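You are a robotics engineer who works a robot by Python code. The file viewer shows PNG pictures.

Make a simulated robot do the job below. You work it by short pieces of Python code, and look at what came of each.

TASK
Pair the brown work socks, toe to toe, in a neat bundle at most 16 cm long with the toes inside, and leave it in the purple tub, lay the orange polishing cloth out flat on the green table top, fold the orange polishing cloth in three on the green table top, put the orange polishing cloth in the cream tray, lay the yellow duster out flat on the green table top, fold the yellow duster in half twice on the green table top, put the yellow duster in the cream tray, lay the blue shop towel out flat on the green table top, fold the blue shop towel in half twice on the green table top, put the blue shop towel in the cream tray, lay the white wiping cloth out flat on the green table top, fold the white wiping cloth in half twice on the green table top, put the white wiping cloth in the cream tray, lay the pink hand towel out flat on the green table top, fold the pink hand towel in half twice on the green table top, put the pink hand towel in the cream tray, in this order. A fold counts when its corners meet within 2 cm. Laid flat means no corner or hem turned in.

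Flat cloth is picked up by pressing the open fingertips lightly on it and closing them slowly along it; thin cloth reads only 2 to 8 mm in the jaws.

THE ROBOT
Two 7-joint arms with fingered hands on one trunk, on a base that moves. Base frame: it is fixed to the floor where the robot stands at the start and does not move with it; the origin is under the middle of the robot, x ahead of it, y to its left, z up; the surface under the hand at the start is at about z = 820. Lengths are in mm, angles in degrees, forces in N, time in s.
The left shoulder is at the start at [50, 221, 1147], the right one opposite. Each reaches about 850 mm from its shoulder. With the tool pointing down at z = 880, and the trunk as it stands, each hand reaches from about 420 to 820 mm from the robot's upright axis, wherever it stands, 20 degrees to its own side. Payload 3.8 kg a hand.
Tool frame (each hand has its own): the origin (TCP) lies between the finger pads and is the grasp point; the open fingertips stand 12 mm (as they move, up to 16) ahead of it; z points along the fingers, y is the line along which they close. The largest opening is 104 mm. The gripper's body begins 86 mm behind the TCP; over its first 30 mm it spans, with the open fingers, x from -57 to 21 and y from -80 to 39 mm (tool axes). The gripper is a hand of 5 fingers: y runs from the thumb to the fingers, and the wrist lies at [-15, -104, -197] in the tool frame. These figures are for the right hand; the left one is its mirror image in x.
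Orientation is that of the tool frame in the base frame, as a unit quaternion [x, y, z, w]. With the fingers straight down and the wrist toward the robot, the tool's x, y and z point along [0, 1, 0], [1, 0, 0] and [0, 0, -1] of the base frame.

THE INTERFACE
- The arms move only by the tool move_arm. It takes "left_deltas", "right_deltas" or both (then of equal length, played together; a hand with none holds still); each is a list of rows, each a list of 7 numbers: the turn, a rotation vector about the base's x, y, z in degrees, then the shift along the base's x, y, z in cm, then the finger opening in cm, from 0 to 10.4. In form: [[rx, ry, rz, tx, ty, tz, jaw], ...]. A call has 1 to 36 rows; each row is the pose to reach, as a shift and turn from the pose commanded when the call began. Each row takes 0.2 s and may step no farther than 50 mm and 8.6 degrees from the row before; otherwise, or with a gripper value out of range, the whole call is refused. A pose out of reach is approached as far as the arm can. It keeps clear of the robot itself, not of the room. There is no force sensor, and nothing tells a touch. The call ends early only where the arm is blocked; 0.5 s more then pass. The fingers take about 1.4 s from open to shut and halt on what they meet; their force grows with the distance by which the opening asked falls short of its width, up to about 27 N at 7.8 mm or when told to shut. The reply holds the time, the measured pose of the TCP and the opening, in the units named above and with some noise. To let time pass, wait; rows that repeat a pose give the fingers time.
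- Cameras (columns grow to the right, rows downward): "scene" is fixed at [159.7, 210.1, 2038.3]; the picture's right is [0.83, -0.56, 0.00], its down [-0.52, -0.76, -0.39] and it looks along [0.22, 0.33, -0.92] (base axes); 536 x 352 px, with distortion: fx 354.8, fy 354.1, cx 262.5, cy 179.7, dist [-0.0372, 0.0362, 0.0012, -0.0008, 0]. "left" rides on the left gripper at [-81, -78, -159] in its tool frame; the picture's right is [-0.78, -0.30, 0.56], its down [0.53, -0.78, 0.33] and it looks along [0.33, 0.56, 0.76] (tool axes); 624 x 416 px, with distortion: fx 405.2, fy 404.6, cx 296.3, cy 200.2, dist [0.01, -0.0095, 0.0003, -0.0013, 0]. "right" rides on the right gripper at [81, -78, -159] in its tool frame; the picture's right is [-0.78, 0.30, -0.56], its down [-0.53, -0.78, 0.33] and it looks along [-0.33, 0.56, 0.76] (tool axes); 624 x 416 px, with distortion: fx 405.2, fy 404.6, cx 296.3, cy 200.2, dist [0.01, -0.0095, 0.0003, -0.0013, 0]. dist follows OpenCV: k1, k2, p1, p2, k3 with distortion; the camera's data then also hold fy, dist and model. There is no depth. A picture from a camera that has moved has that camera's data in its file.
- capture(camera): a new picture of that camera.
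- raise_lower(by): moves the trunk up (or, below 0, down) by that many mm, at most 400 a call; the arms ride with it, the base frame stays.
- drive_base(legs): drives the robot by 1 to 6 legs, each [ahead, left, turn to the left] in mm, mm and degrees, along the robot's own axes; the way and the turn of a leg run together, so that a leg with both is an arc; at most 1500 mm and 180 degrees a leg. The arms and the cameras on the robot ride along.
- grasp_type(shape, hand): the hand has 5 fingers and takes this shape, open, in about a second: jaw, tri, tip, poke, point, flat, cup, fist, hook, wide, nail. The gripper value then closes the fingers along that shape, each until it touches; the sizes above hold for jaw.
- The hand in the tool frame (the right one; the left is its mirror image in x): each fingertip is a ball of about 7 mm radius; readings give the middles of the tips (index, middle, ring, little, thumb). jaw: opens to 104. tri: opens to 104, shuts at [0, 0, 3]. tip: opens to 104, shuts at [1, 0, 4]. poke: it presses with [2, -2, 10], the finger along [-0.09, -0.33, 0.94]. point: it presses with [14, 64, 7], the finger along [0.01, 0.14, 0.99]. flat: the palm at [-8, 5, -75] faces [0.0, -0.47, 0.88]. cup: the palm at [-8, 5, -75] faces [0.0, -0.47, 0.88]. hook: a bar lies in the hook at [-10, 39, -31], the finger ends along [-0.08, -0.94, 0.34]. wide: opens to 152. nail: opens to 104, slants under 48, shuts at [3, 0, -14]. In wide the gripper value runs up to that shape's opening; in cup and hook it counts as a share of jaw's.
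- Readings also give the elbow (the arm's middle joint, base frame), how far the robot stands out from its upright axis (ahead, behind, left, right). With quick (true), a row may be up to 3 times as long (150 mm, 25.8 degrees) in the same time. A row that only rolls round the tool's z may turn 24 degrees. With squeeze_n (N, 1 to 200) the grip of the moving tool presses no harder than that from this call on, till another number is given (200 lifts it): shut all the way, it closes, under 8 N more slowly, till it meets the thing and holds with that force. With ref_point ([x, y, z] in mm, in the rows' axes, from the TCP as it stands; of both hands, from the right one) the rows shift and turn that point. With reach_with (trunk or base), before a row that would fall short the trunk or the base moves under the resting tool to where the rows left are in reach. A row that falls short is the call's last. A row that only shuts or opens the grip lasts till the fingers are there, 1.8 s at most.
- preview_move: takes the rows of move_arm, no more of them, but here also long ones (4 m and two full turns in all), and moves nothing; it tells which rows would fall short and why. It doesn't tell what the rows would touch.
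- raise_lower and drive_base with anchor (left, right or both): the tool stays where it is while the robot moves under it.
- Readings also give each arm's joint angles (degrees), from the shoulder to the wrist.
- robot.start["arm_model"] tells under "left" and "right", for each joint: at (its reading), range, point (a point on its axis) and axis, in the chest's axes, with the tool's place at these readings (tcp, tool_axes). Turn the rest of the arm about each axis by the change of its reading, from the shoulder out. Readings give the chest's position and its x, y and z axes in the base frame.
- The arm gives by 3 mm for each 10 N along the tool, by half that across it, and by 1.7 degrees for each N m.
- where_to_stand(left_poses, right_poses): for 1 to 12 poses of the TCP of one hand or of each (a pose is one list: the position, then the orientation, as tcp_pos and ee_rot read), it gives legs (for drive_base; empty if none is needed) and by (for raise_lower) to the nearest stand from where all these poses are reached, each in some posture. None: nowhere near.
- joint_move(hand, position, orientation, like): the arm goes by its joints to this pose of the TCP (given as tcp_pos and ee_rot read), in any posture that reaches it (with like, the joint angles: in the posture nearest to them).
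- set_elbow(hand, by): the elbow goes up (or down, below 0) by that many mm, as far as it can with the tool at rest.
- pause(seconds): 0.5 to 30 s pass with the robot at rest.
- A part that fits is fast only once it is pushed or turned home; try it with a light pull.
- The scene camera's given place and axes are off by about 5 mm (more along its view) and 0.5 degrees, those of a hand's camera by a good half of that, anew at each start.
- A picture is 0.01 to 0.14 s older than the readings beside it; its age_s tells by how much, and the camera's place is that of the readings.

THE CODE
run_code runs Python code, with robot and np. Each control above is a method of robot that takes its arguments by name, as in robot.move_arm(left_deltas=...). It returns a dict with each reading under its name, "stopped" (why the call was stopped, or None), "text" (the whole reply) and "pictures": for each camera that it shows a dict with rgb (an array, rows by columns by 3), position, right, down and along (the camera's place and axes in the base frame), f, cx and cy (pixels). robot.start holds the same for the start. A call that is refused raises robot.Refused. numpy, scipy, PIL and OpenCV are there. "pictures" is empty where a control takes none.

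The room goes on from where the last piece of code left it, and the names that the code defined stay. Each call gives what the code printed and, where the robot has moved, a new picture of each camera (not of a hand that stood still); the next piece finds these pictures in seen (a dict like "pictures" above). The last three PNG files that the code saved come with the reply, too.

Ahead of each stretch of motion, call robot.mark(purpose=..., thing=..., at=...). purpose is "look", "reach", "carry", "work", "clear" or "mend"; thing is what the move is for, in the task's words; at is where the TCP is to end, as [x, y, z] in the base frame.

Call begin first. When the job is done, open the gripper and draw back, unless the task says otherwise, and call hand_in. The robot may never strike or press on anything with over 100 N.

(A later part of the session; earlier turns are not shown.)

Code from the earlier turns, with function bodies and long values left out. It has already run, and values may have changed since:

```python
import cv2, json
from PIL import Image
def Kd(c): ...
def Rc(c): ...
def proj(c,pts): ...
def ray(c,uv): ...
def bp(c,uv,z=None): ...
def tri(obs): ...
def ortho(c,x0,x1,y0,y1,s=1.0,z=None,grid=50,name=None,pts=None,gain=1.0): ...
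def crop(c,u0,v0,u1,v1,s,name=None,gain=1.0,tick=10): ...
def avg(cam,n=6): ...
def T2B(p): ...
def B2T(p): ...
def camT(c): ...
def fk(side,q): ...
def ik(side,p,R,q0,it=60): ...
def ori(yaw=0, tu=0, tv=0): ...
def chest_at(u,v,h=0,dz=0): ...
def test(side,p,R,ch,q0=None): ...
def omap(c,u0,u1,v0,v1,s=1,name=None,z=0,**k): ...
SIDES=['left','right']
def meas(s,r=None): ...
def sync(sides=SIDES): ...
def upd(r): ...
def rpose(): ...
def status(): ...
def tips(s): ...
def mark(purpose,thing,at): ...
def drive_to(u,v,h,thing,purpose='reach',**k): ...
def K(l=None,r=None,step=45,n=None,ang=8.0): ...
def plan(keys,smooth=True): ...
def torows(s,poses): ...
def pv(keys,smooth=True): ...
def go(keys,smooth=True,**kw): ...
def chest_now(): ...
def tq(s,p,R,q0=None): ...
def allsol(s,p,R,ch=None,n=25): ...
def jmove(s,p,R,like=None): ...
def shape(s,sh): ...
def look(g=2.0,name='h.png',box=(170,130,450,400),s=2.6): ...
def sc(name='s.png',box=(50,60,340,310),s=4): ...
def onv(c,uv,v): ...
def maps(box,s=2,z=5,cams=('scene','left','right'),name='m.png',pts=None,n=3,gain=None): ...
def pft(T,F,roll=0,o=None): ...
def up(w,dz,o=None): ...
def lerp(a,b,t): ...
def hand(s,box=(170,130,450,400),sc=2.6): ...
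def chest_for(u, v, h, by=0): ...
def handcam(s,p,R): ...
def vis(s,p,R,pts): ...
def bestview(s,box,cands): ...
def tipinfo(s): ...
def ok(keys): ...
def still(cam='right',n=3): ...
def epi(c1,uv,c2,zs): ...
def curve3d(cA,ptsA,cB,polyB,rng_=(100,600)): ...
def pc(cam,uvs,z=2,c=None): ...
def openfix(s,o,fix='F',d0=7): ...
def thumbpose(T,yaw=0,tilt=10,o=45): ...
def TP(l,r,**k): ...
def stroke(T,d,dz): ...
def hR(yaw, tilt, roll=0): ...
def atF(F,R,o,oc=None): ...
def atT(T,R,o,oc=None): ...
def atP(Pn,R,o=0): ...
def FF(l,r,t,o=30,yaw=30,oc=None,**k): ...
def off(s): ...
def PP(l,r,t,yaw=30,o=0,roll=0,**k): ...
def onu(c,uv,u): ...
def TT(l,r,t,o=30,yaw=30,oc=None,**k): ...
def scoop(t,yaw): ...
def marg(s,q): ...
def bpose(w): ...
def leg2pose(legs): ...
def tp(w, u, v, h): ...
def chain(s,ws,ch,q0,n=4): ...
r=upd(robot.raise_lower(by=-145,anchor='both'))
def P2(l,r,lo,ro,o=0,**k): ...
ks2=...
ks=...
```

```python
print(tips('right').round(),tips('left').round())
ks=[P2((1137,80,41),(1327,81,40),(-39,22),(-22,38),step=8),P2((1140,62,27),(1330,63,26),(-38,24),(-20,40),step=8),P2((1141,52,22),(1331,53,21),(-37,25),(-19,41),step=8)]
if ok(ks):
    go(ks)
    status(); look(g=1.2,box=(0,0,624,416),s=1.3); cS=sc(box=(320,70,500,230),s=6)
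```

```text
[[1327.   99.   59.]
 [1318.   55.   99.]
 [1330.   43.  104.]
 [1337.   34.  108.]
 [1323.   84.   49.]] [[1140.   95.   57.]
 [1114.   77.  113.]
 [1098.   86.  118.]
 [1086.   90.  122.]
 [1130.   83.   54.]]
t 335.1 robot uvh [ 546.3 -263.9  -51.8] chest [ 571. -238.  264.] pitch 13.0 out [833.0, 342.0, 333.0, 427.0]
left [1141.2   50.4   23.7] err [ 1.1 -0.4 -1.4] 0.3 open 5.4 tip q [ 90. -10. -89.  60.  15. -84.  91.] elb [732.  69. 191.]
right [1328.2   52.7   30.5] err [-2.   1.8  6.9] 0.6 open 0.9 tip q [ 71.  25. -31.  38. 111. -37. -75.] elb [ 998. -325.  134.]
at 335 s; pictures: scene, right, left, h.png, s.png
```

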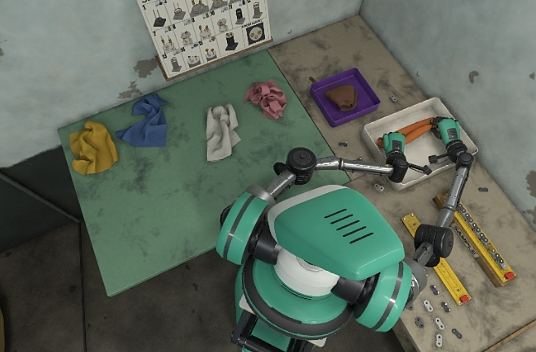

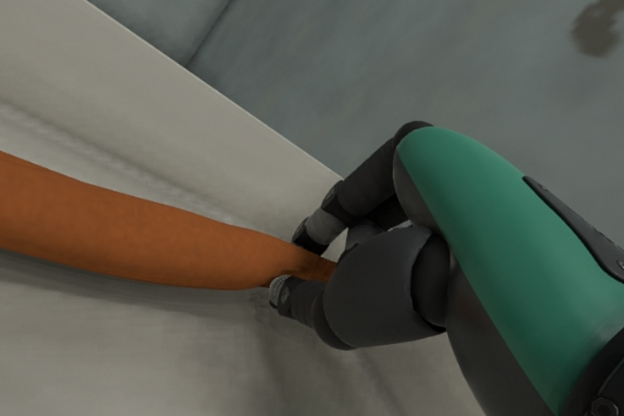

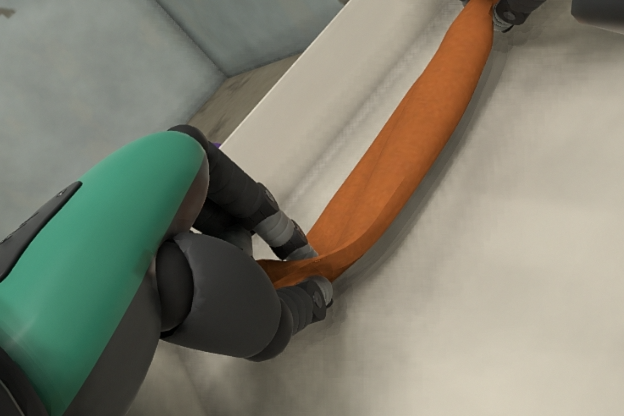

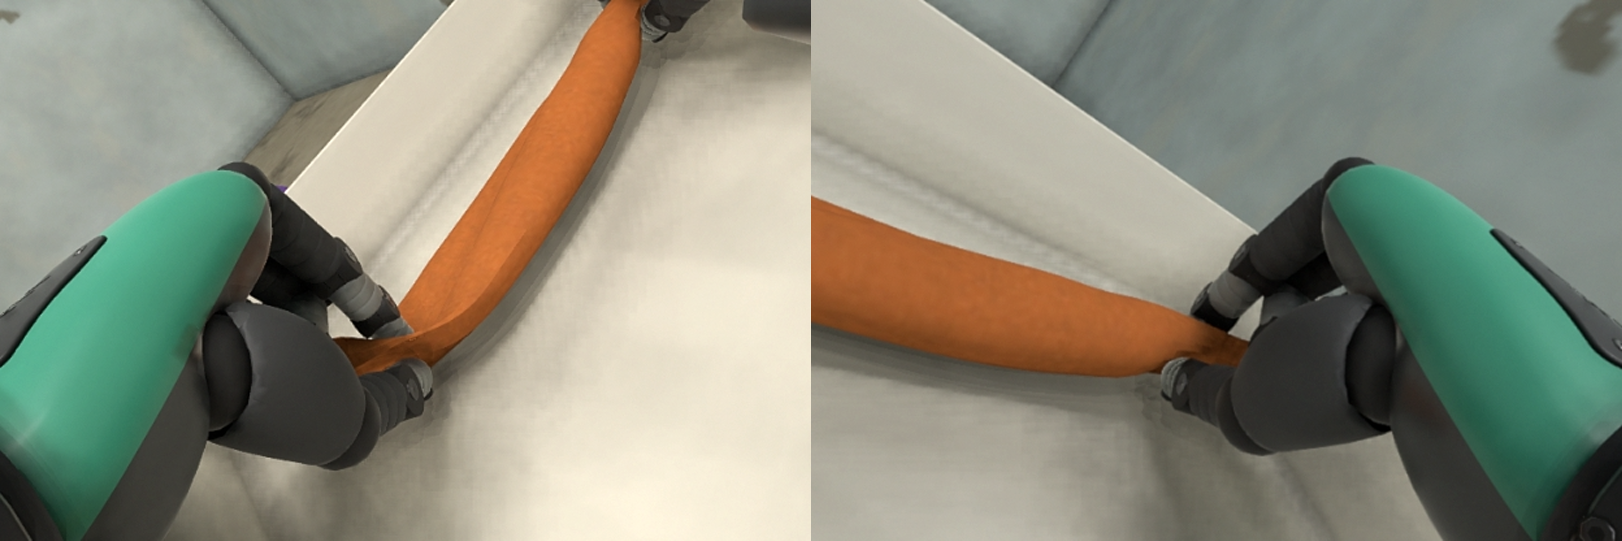

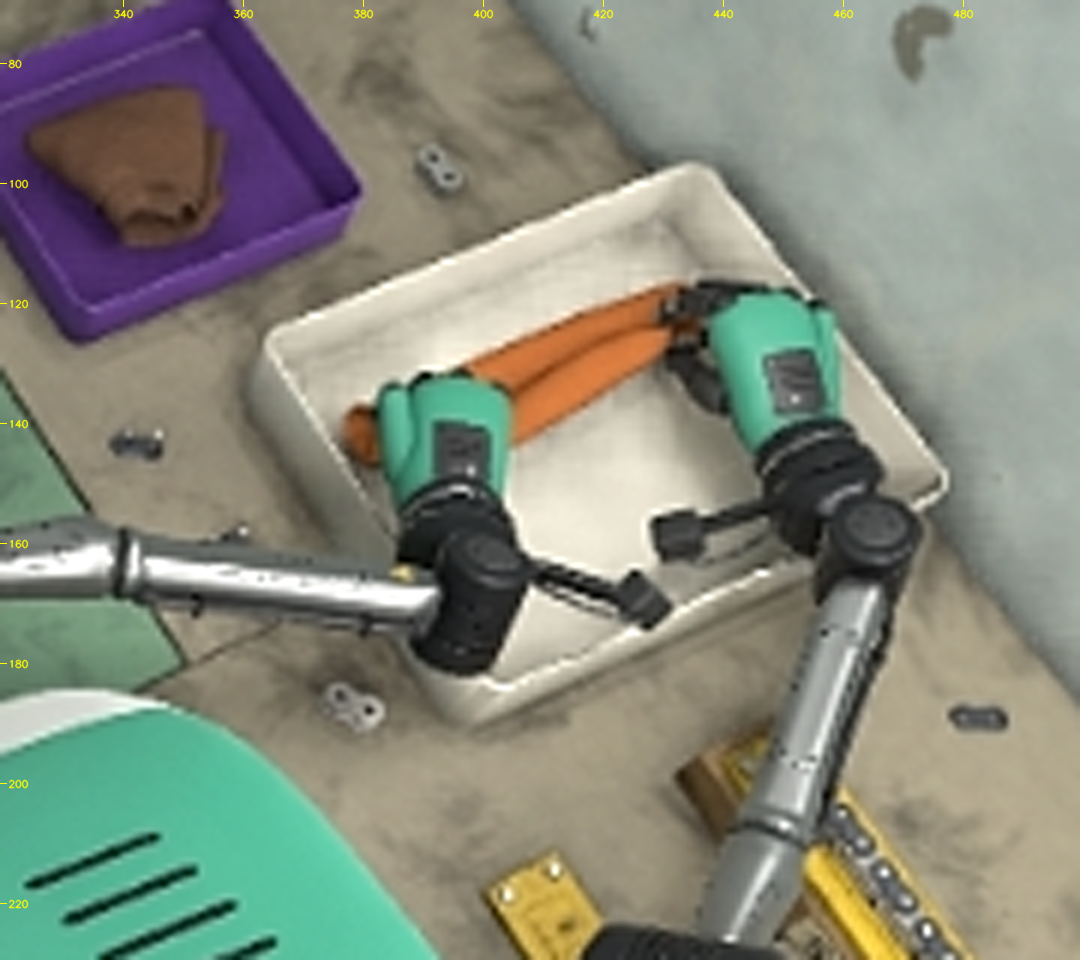

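```python
k0=P2((1141,52,22),(1330,54,25),(-37,25),(-20,29),n=4)
k1=P2((1143,52,25),(1330,52,27),(-37,24),(-20,28),o=34,n=4)
k2=P2((1146,32,29),(1327,32,31),(-36,22),(-20,27),o=36,n=3)
k3=P2((1147,12,42),(1322,12,44),(-36,22),(-20,27),o=36,n=3)
k4=P2((1140,0,95),(1310,0,97),(-38,22),(-21,27),o=36,n=3)
if ok([k0,k1,k2,k3,k4]):
    mark('mend','orange polishing cloth',(1330,54,25)); go([k0]); status()
    mark('clear','orange polishing cloth',(1310,0,97)); go([k1,k2,k3,k4],squeeze_n=200)
    status(); look(g=1.2,box=(0,0,624,416),s=1.3); cS=sc(box=(320,70,500,230),s=6)
```

```text
t 337.1 robot uvh [ 546.4 -263.9  -51.8] chest [ 572. -240.  263.] pitch 13.1 out [840.0, 341.0, 333.0, 416.0]
left [1140.3   48.5   25.2] err [ 0.1 -2.4  0.1] 0.4 open 5.4 tip q [ 90. -10. -89.  60.  15. -84.  91.] elb [729.  65. 189.]
right [1330.5   51.7   27.7] err [ 1.1 -0.7 -0.3] 0.2 open 1.0 tip q [ 80.  27. -47.  35. 102. -38. -56.] elb [1012. -315.  166.]
t 340.2 robot uvh [ 546.3 -264.   -51.8] chest [ 571. -241.  262.] pitch 13.1 out [795.0, 342.0, 333.0, 481.0]
left [1138.7   -2.4   96.7] err [-0.5 -1.4 -1.5] 0.2 open 34.1 tip q [ 98. -14. -86.  62.  24. -90.  88.] elb [745.  49. 234.]
right [1309.7   -3.3   99.7] err [ 0.3 -1.9 -0.3] 0.1 open 34.7 tip q [ 80.  45. -53.  63.  95. -41. -31.] elb [1022. -408.  183.]
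at 340 s; pictures: scene, right, left, h.png, s.png
```

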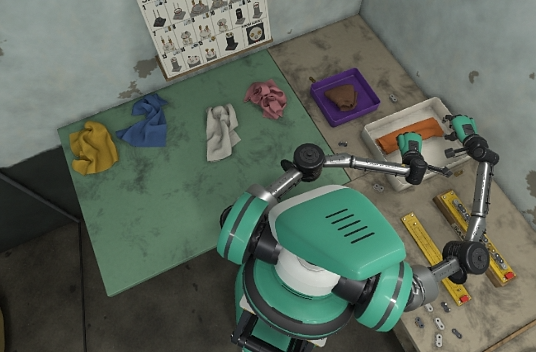

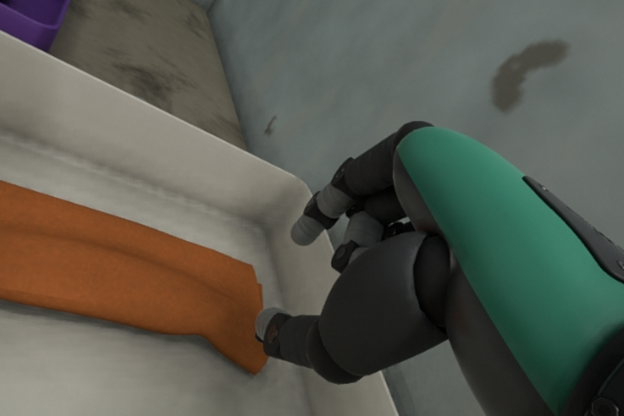

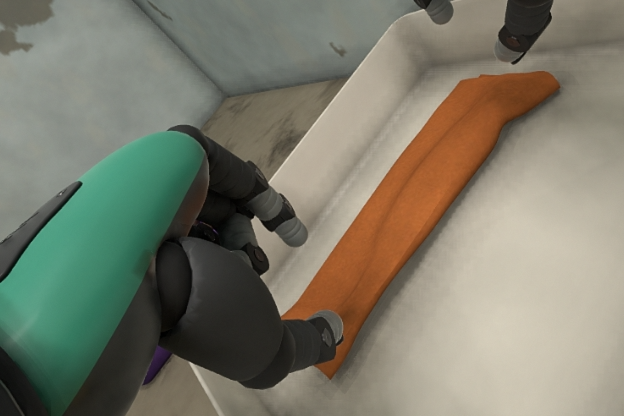

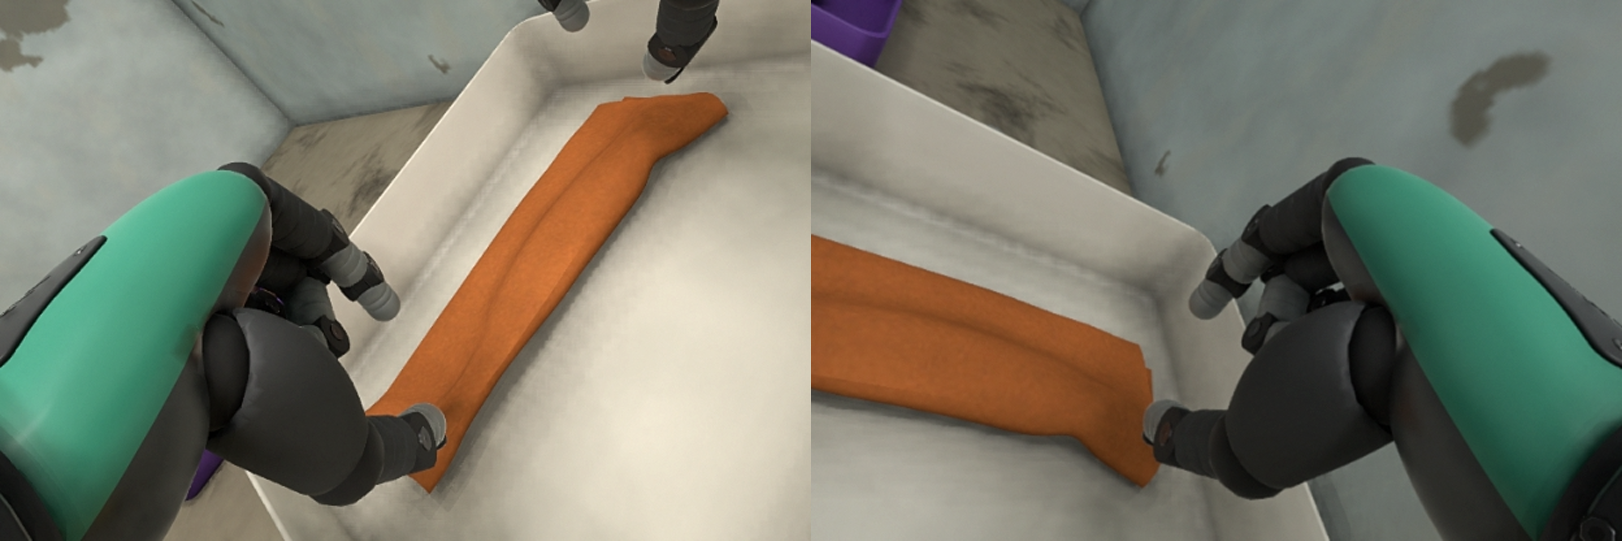

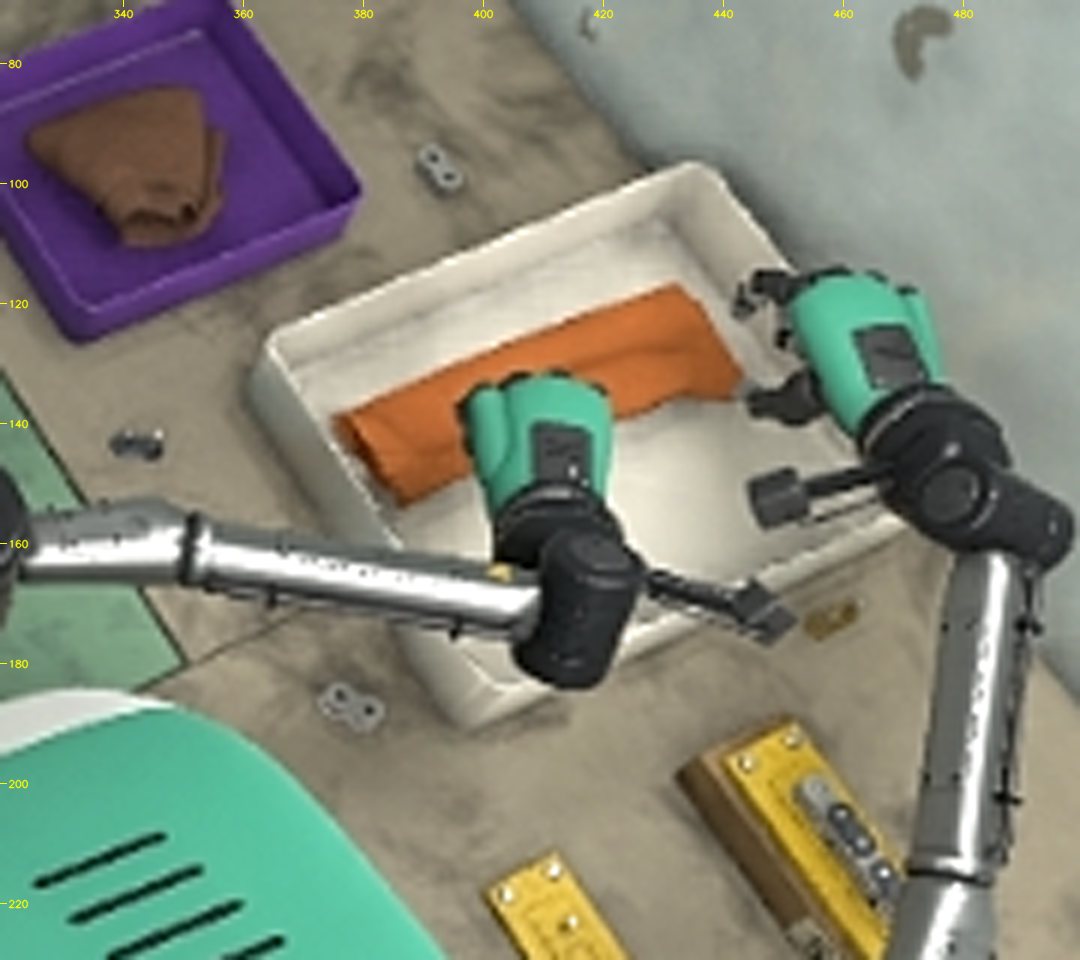

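```python
cs=maps((1040,1420,-10,170),s=2.6,z=8,gain={'scene':1.1,'left':1.3,'right':1.6})
Image.fromarray(np.hstack([crop(cs['left'],400,40,600,200,4,gain=1.4,tick=20),crop(cs['right'],120,230,320,390,4,gain=1.8,tick=20)])).save('h.png')
```

```text
at 340 s; pictures: m.png, h.png
```

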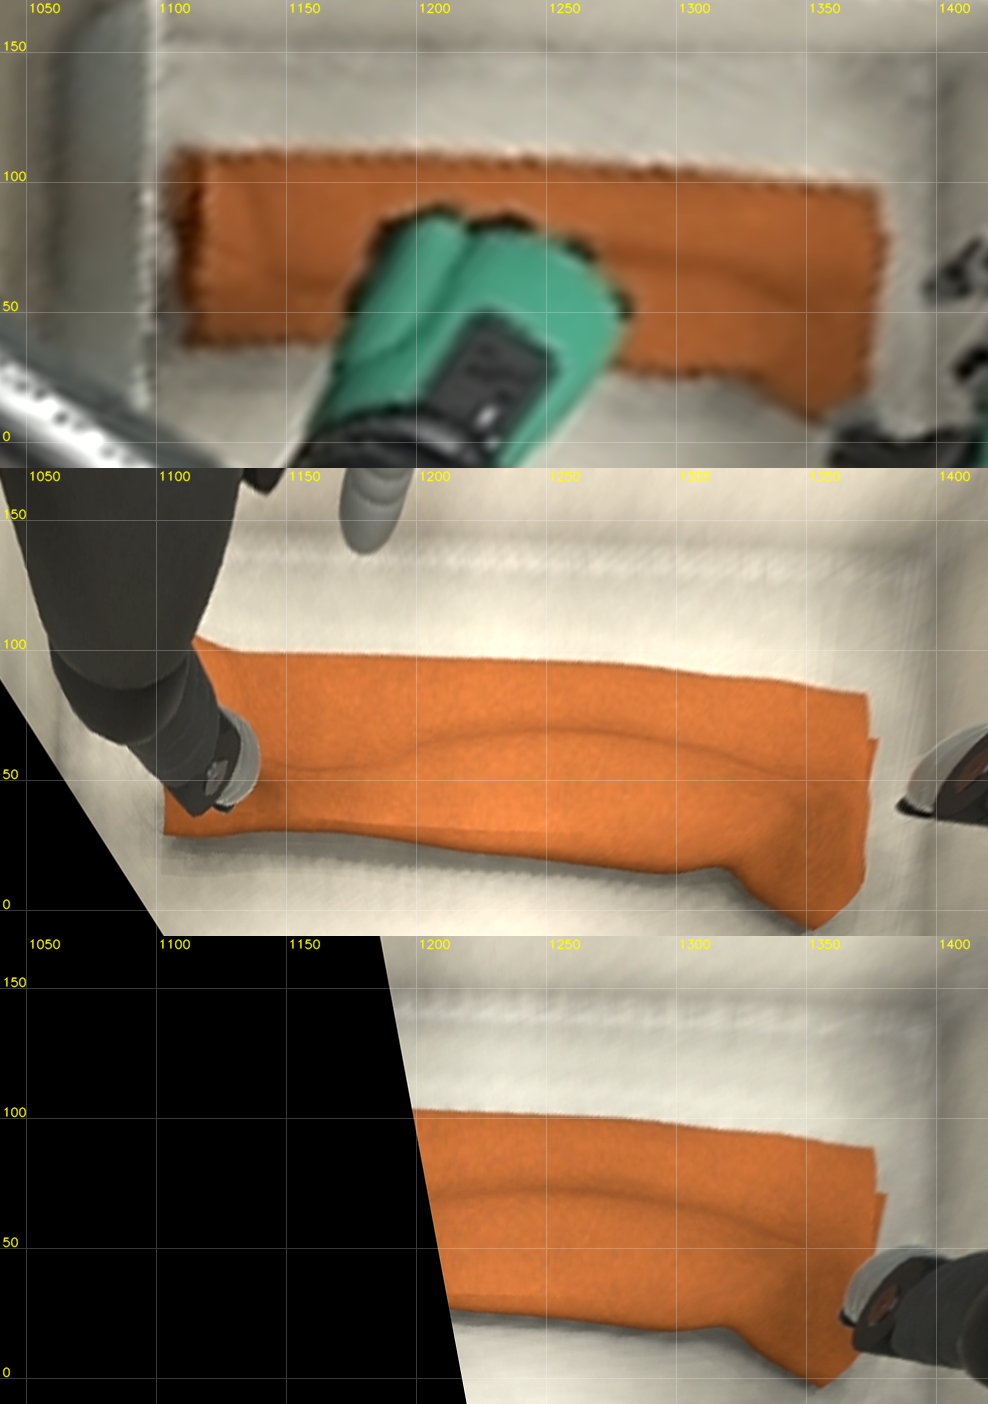

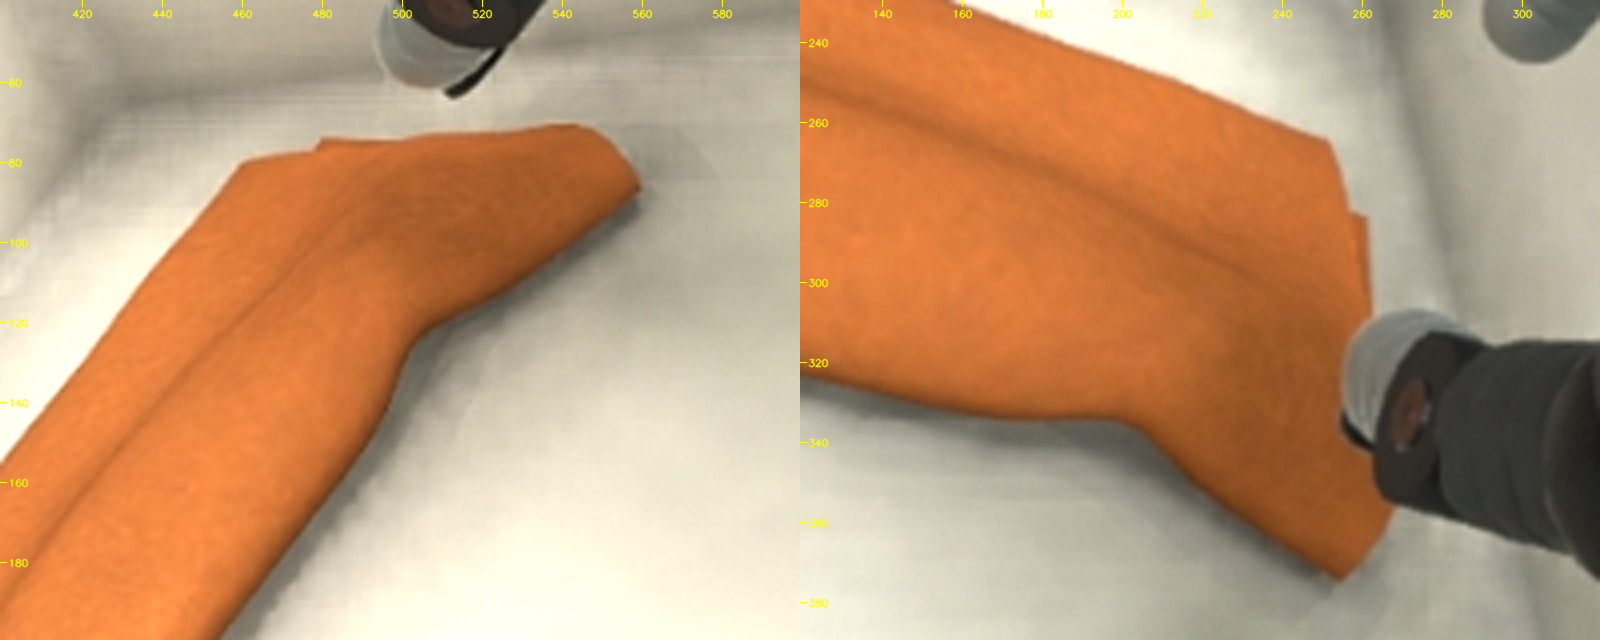

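```python
L,Rr,S=camT(cs['left']),camT(cs['right']),camT(cs['scene'])
for n,a,b in [('kink',(503,122),(202,334)),('point',(559.5,86),(254,374)),('outer corner',(460,80),(251.5,264.5)),('lower corner',(480,74),(261,283.5)),('valley',(470,113),(175,274))]:
    p,e=tri([(L,a),(Rr,b)]); print(n,p.round(1),e)
print(L['position'].round(),Rr['position'].round())
cS=avg('scene',10); crop(cS,365,105,455,165,14,'s.png',gain=1.3,tick=10)
a=crop(avg('left',6),270,150,480,400,4,'h.png',gain=1.5,tick=20)
```

```text
kink [1323.3   21.7    4.7] [0.9, 0.9]
point [1366.9    2.2   -4.4] [1.0, 1.0]
outer corner [1389.2  100.2   -5.5] [1.5, 1.5]
lower corner [1398.4   85.1   -9. ] [1.2, 1.2]
valley [1262.7   -6.7   77.1] [8.7, 8.7]
[1120. -157.  216.] [1183. -105.  207.]
at 340 s; pictures: s.png, h.png
```

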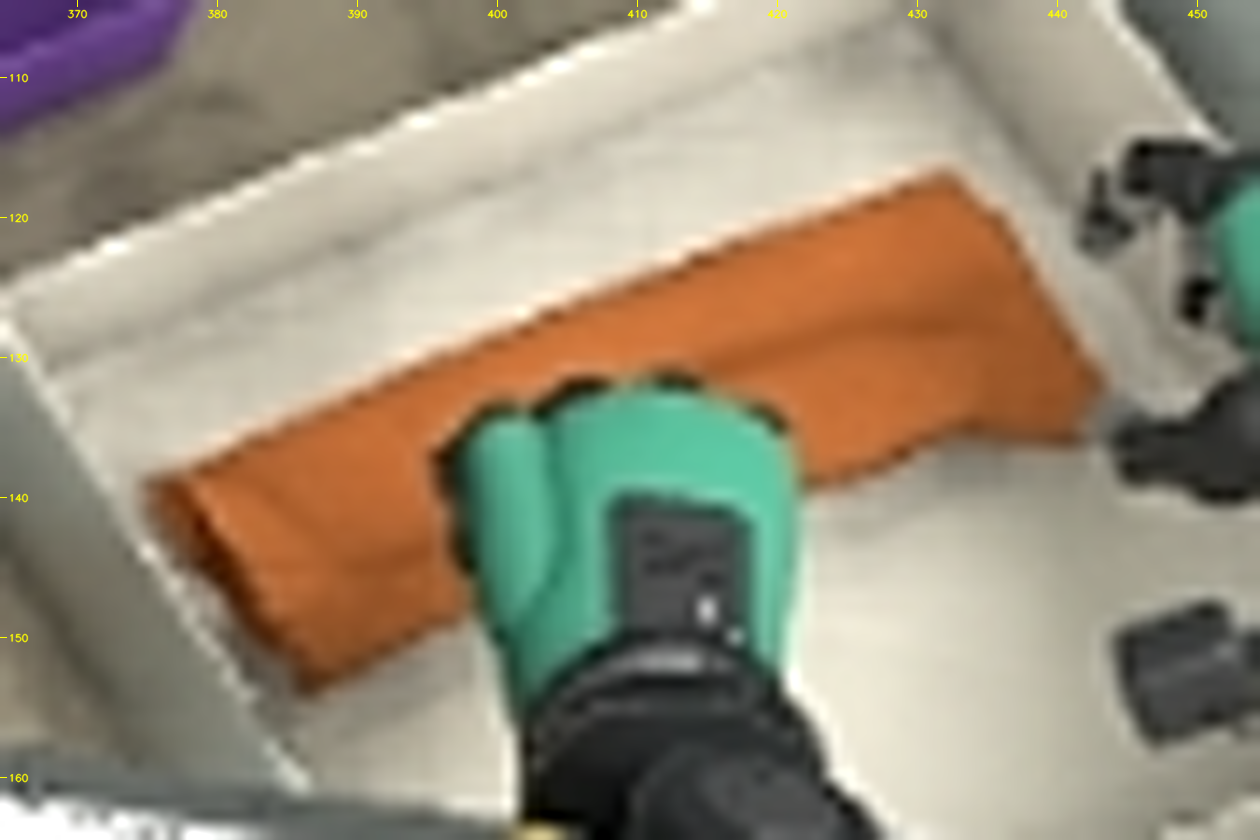

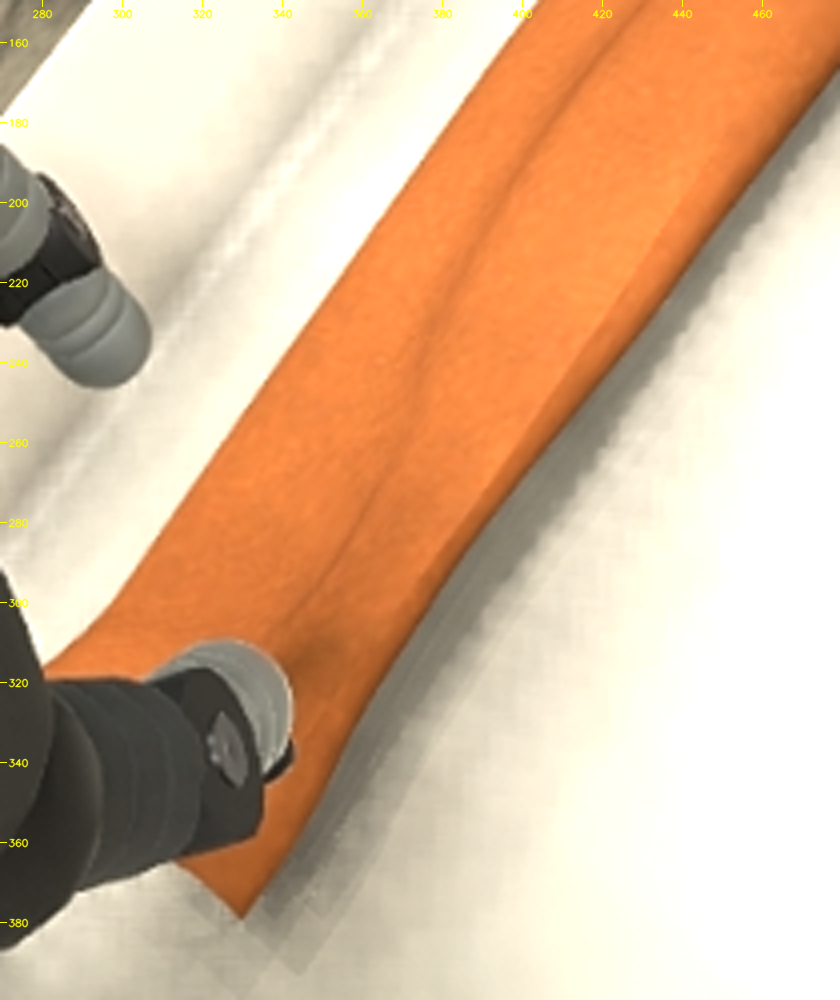

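```python
ks=[P2((1040,40,140),(1250,-30,140),(-58,30),(-26,32),o=36,step=30)]
if ok(ks):
    print(vis('left',*ks[0]['left'][:2],[(1100,30,10),(1100,70,10),(1100,110,10),(1130,70,10)]))
for P_,o_ in [((1040,40,140),(-58,30)),((1030,100,140),(-60,30)),((1020,90,130),(-65,25)),((1050,110,130),(-60,25)),((1000,110,140),(-70,30))]:
    w=atP(P_,hR(*o_),36); pts=[(1100,30,10),(1100,70,10),(1100,110,10),(1130,70,10)]
    print(P_,o_,vis('left',w[0],w[1],pts),proj(handcam('left',w[0],w[1]),pts).round().tolist(),handcam('left',w[0],w[1])['position'].round())
```

```text
[ True  True  True  True]
(1040, 40, 140) (-58, 30) [ True  True  True  True] [[475.0, 321.0], [422.0, 319.0], [379.0, 317.0], [432.0, 285.0]] [ 957. -108.  242.]
(1030, 100, 140) (-60, 30) [ True  True  True  True] [[576.0, 306.0], [505.0, 307.0], [447.0, 308.0], [510.0, 270.0]] [942. -45. 242.]
(1020, 90, 130) (-65, 25) [ True  True  True  True] [[528.0, 261.0], [465.0, 270.0], [414.0, 277.0], [467.0, 236.0]] [928. -42. 244.]
(1050, 110, 130) (-60, 25) [ True  True  True  True] [[579.0, 311.0], [502.0, 311.0], [441.0, 310.0], [506.0, 269.0]] [970. -30. 244.]
(1000, 110, 140) (-70, 30) [ True  True  True  True] [[562.0, 250.0], [499.0, 265.0], [446.0, 277.0], [496.0, 234.0]] [888. -17. 242.]
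at 340 s; pictures: scene
```

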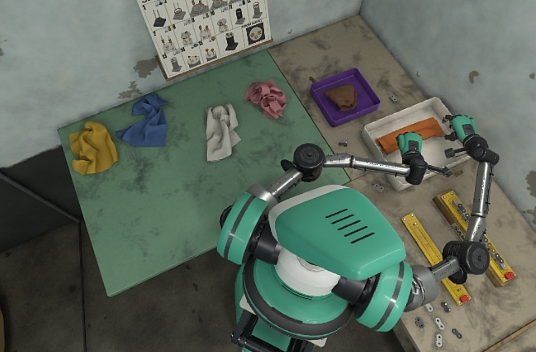

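```python
ks=[P2((1080,65,135),(1265,-20,135),(-55,28),(-25,31),o=36,step=30)]
if ok(ks):
    mark('clear','orange polishing cloth',(1265,-20,135)); go(ks)
    cL=avg('left',5); crop(cL,330,100,624,416,3.2,'h.png',gain=1.3,tick=20)
    cR=avg('right',5); crop(cR,0,100,400,416,2.5,'h2.png',gain=1.5,tick=20)
    cS=avg('scene',6); crop(cS,365,105,455,165,12,'s.png',gain=1.3,tick=10)
```

```text
at 342 s; pictures: scene, right, left, h.png, h2.png, s.png
```

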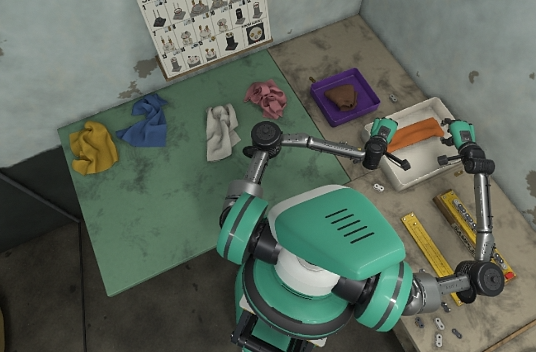

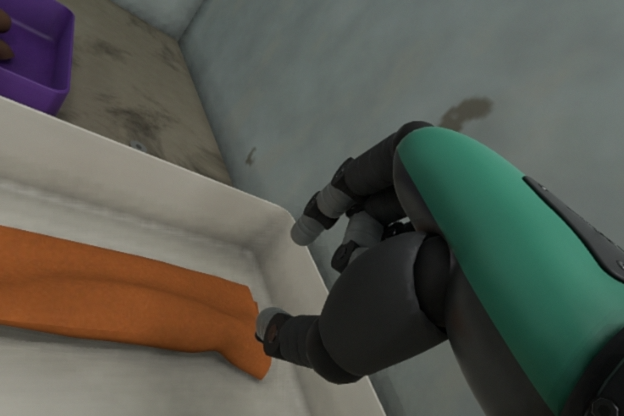

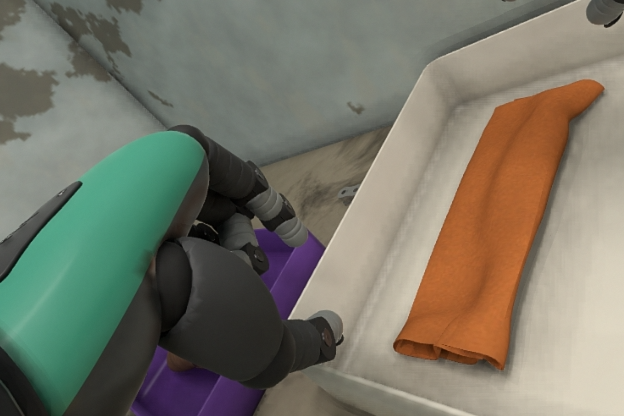

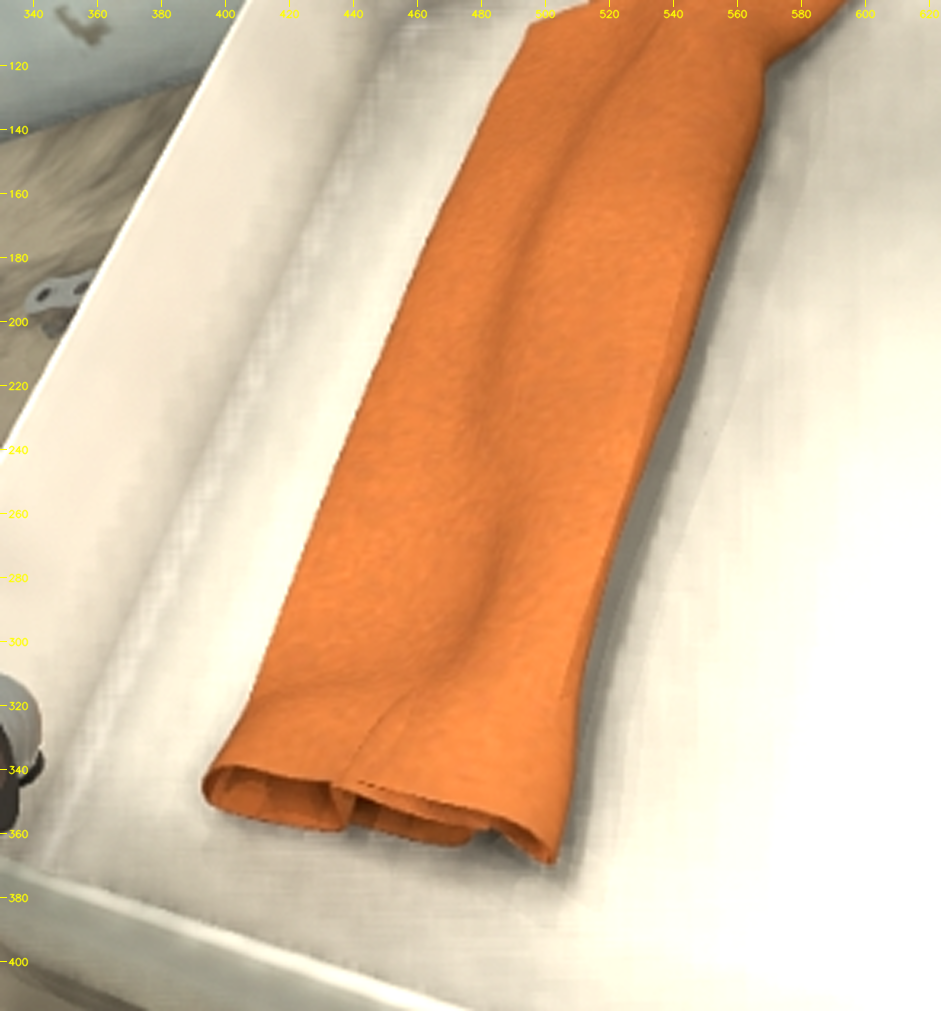

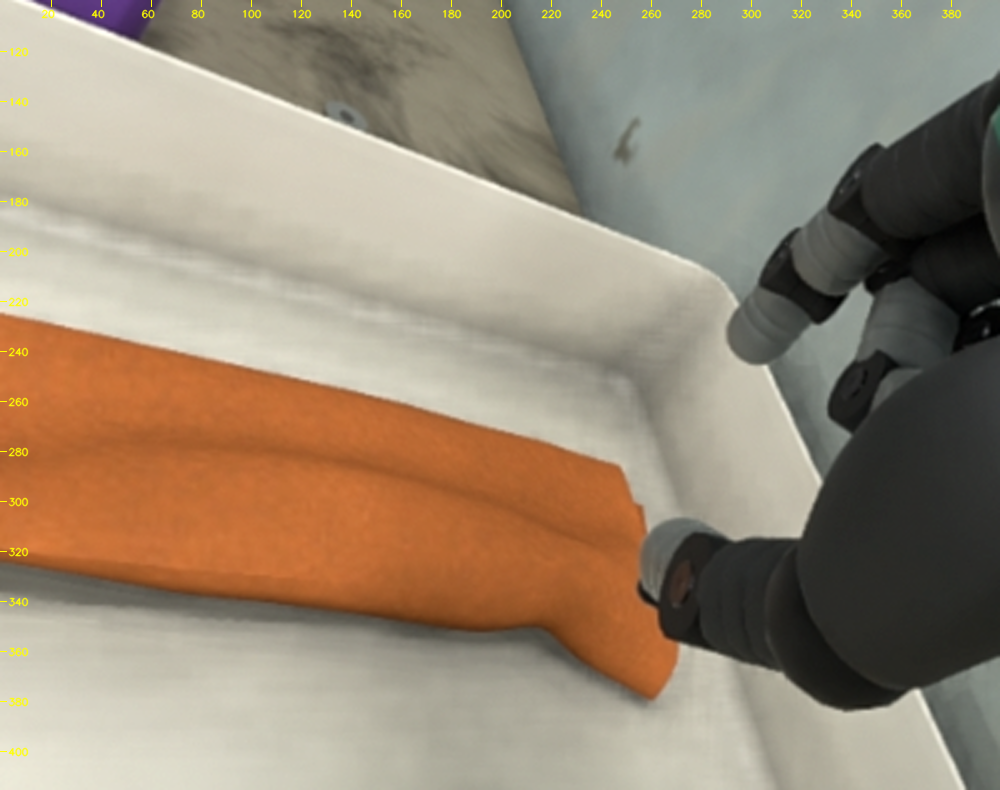

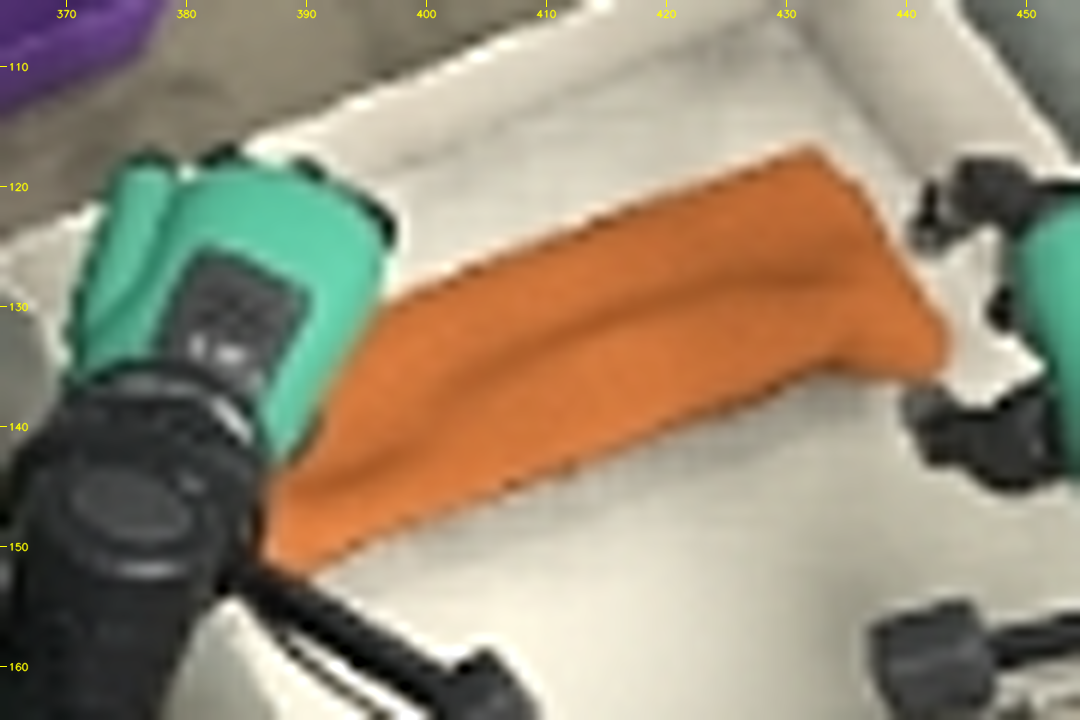

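```python
cL=avg('left',16); crop(cL,385,305,515,380,11,'h.png',gain=1.5,tick=10)
def enh(c,box,s,name,ch=0,k=6,sig=6):
    im=c['rgb'][box[1]:box[3],box[0]:box[2]].astype(np.float32)
    g=im.sum(2)/3 if ch is None else im[:,:,ch]
    d=cv2.GaussianBlur(g,(0,0),.7)-cv2.GaussianBlur(g,(0,0),sig)
    o=np.clip(128+d*k,0,255).astype(np.uint8); o=cv2.resize(o,None,fx=s,fy=s,interpolation=cv2.INTER_CUBIC)
    if name: Image.fromarray(o).save(name)
    return o
enh(cL,(380,70,620,380),3.2,'h2.png',k=14,sig=4)
cR=avg('right',16); enh(cR,(0,210,300,390),4,'h3.png',k=18,sig=4);
```

```text
at 342 s; pictures: h.png, h2.png, h3.png
```

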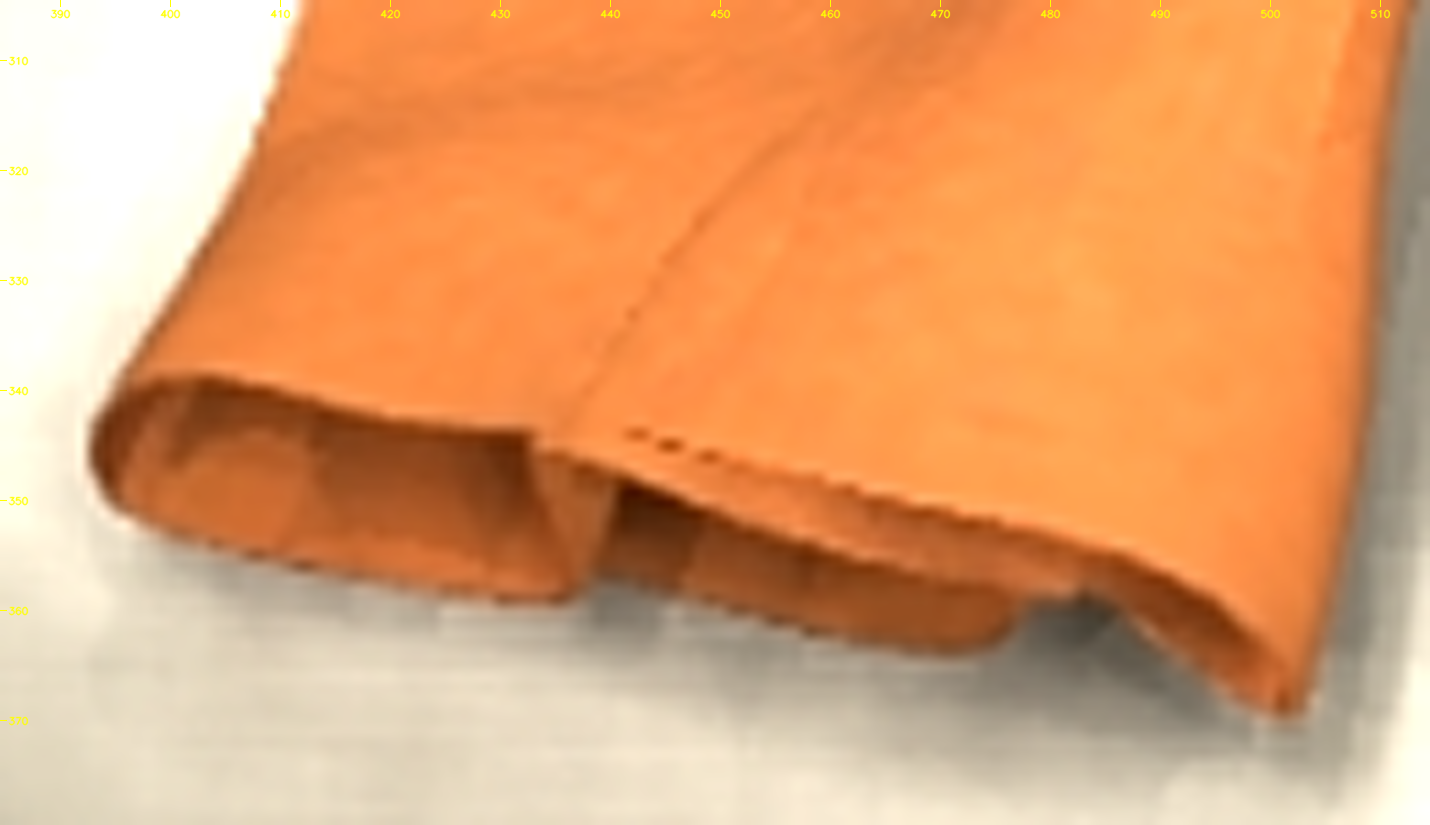

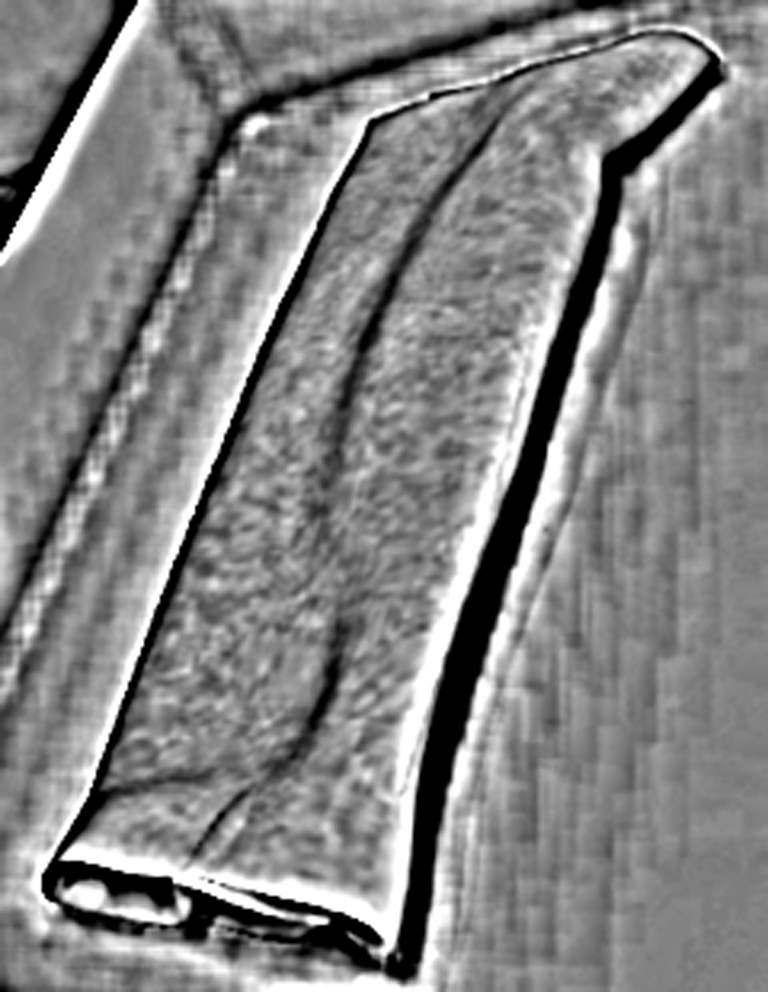

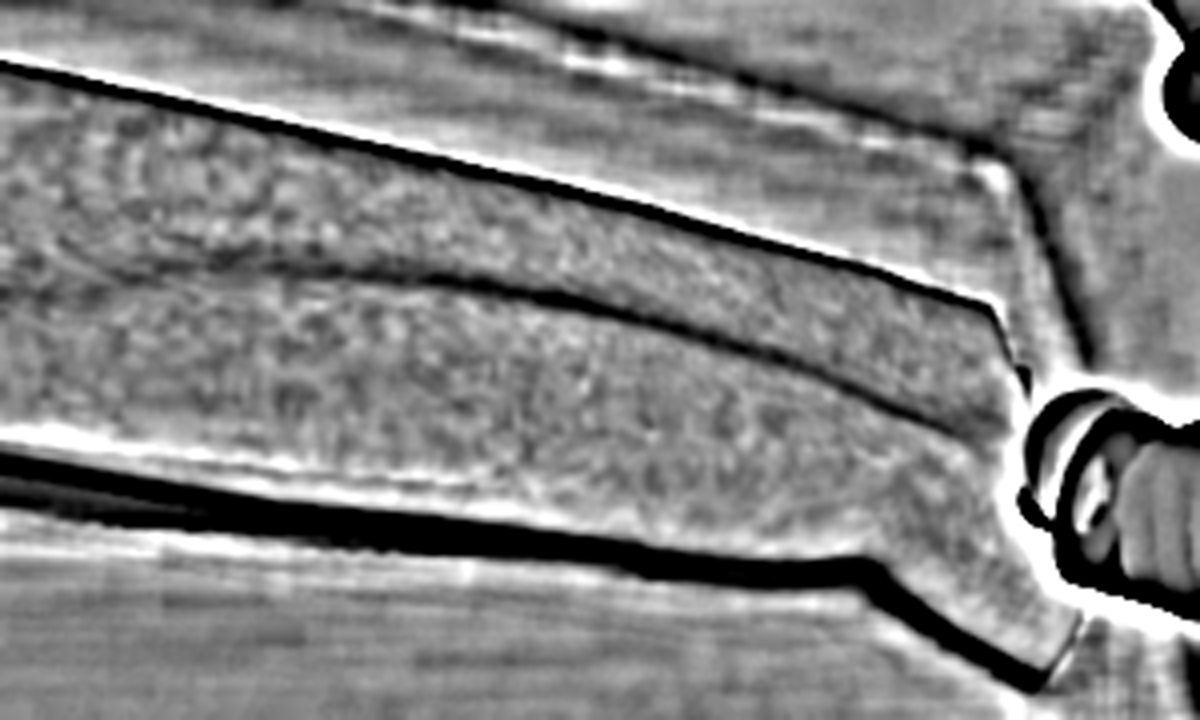

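```python
r=drive_to(320,-305,0,'yellow duster'); status()
cS=avg('scene',8); crop(cS,55,85,185,190,9,'s.png',gain=1.35,tick=10)
Image.fromarray(np.hstack([crop(avg(k,3),0,0,624,416,1.3,gain=1.7,tick=0) for k in SIDES])).save('h.png')
omap(cS,-30,480,400,740,2.2,'m.png',z=10,gain=1.35);
```

```text
t 344.6 robot uvh [ 322.  -306.    -0.1] chest [ 317. -267.  264.] pitch 13.0 out [746.0, 360.0, 333.0, 528.0]
left [394.7 318.2 136.9] err [0. 0. 0.] 0.0 open 34.1 tip q [ 99.  15. -85.  97.  23. -82.  81.] elb [ 46.  60. 239.]
right [575.7 410.6 138.1] err [0. 0. 0.] 0.0 open 34.7 tip q [ 77.  58. -54.  86.  83. -34.  -8.] elb [773. -61. 194.]
at 345 s; pictures: scene, right, left, s.png, h.png, m.png
```

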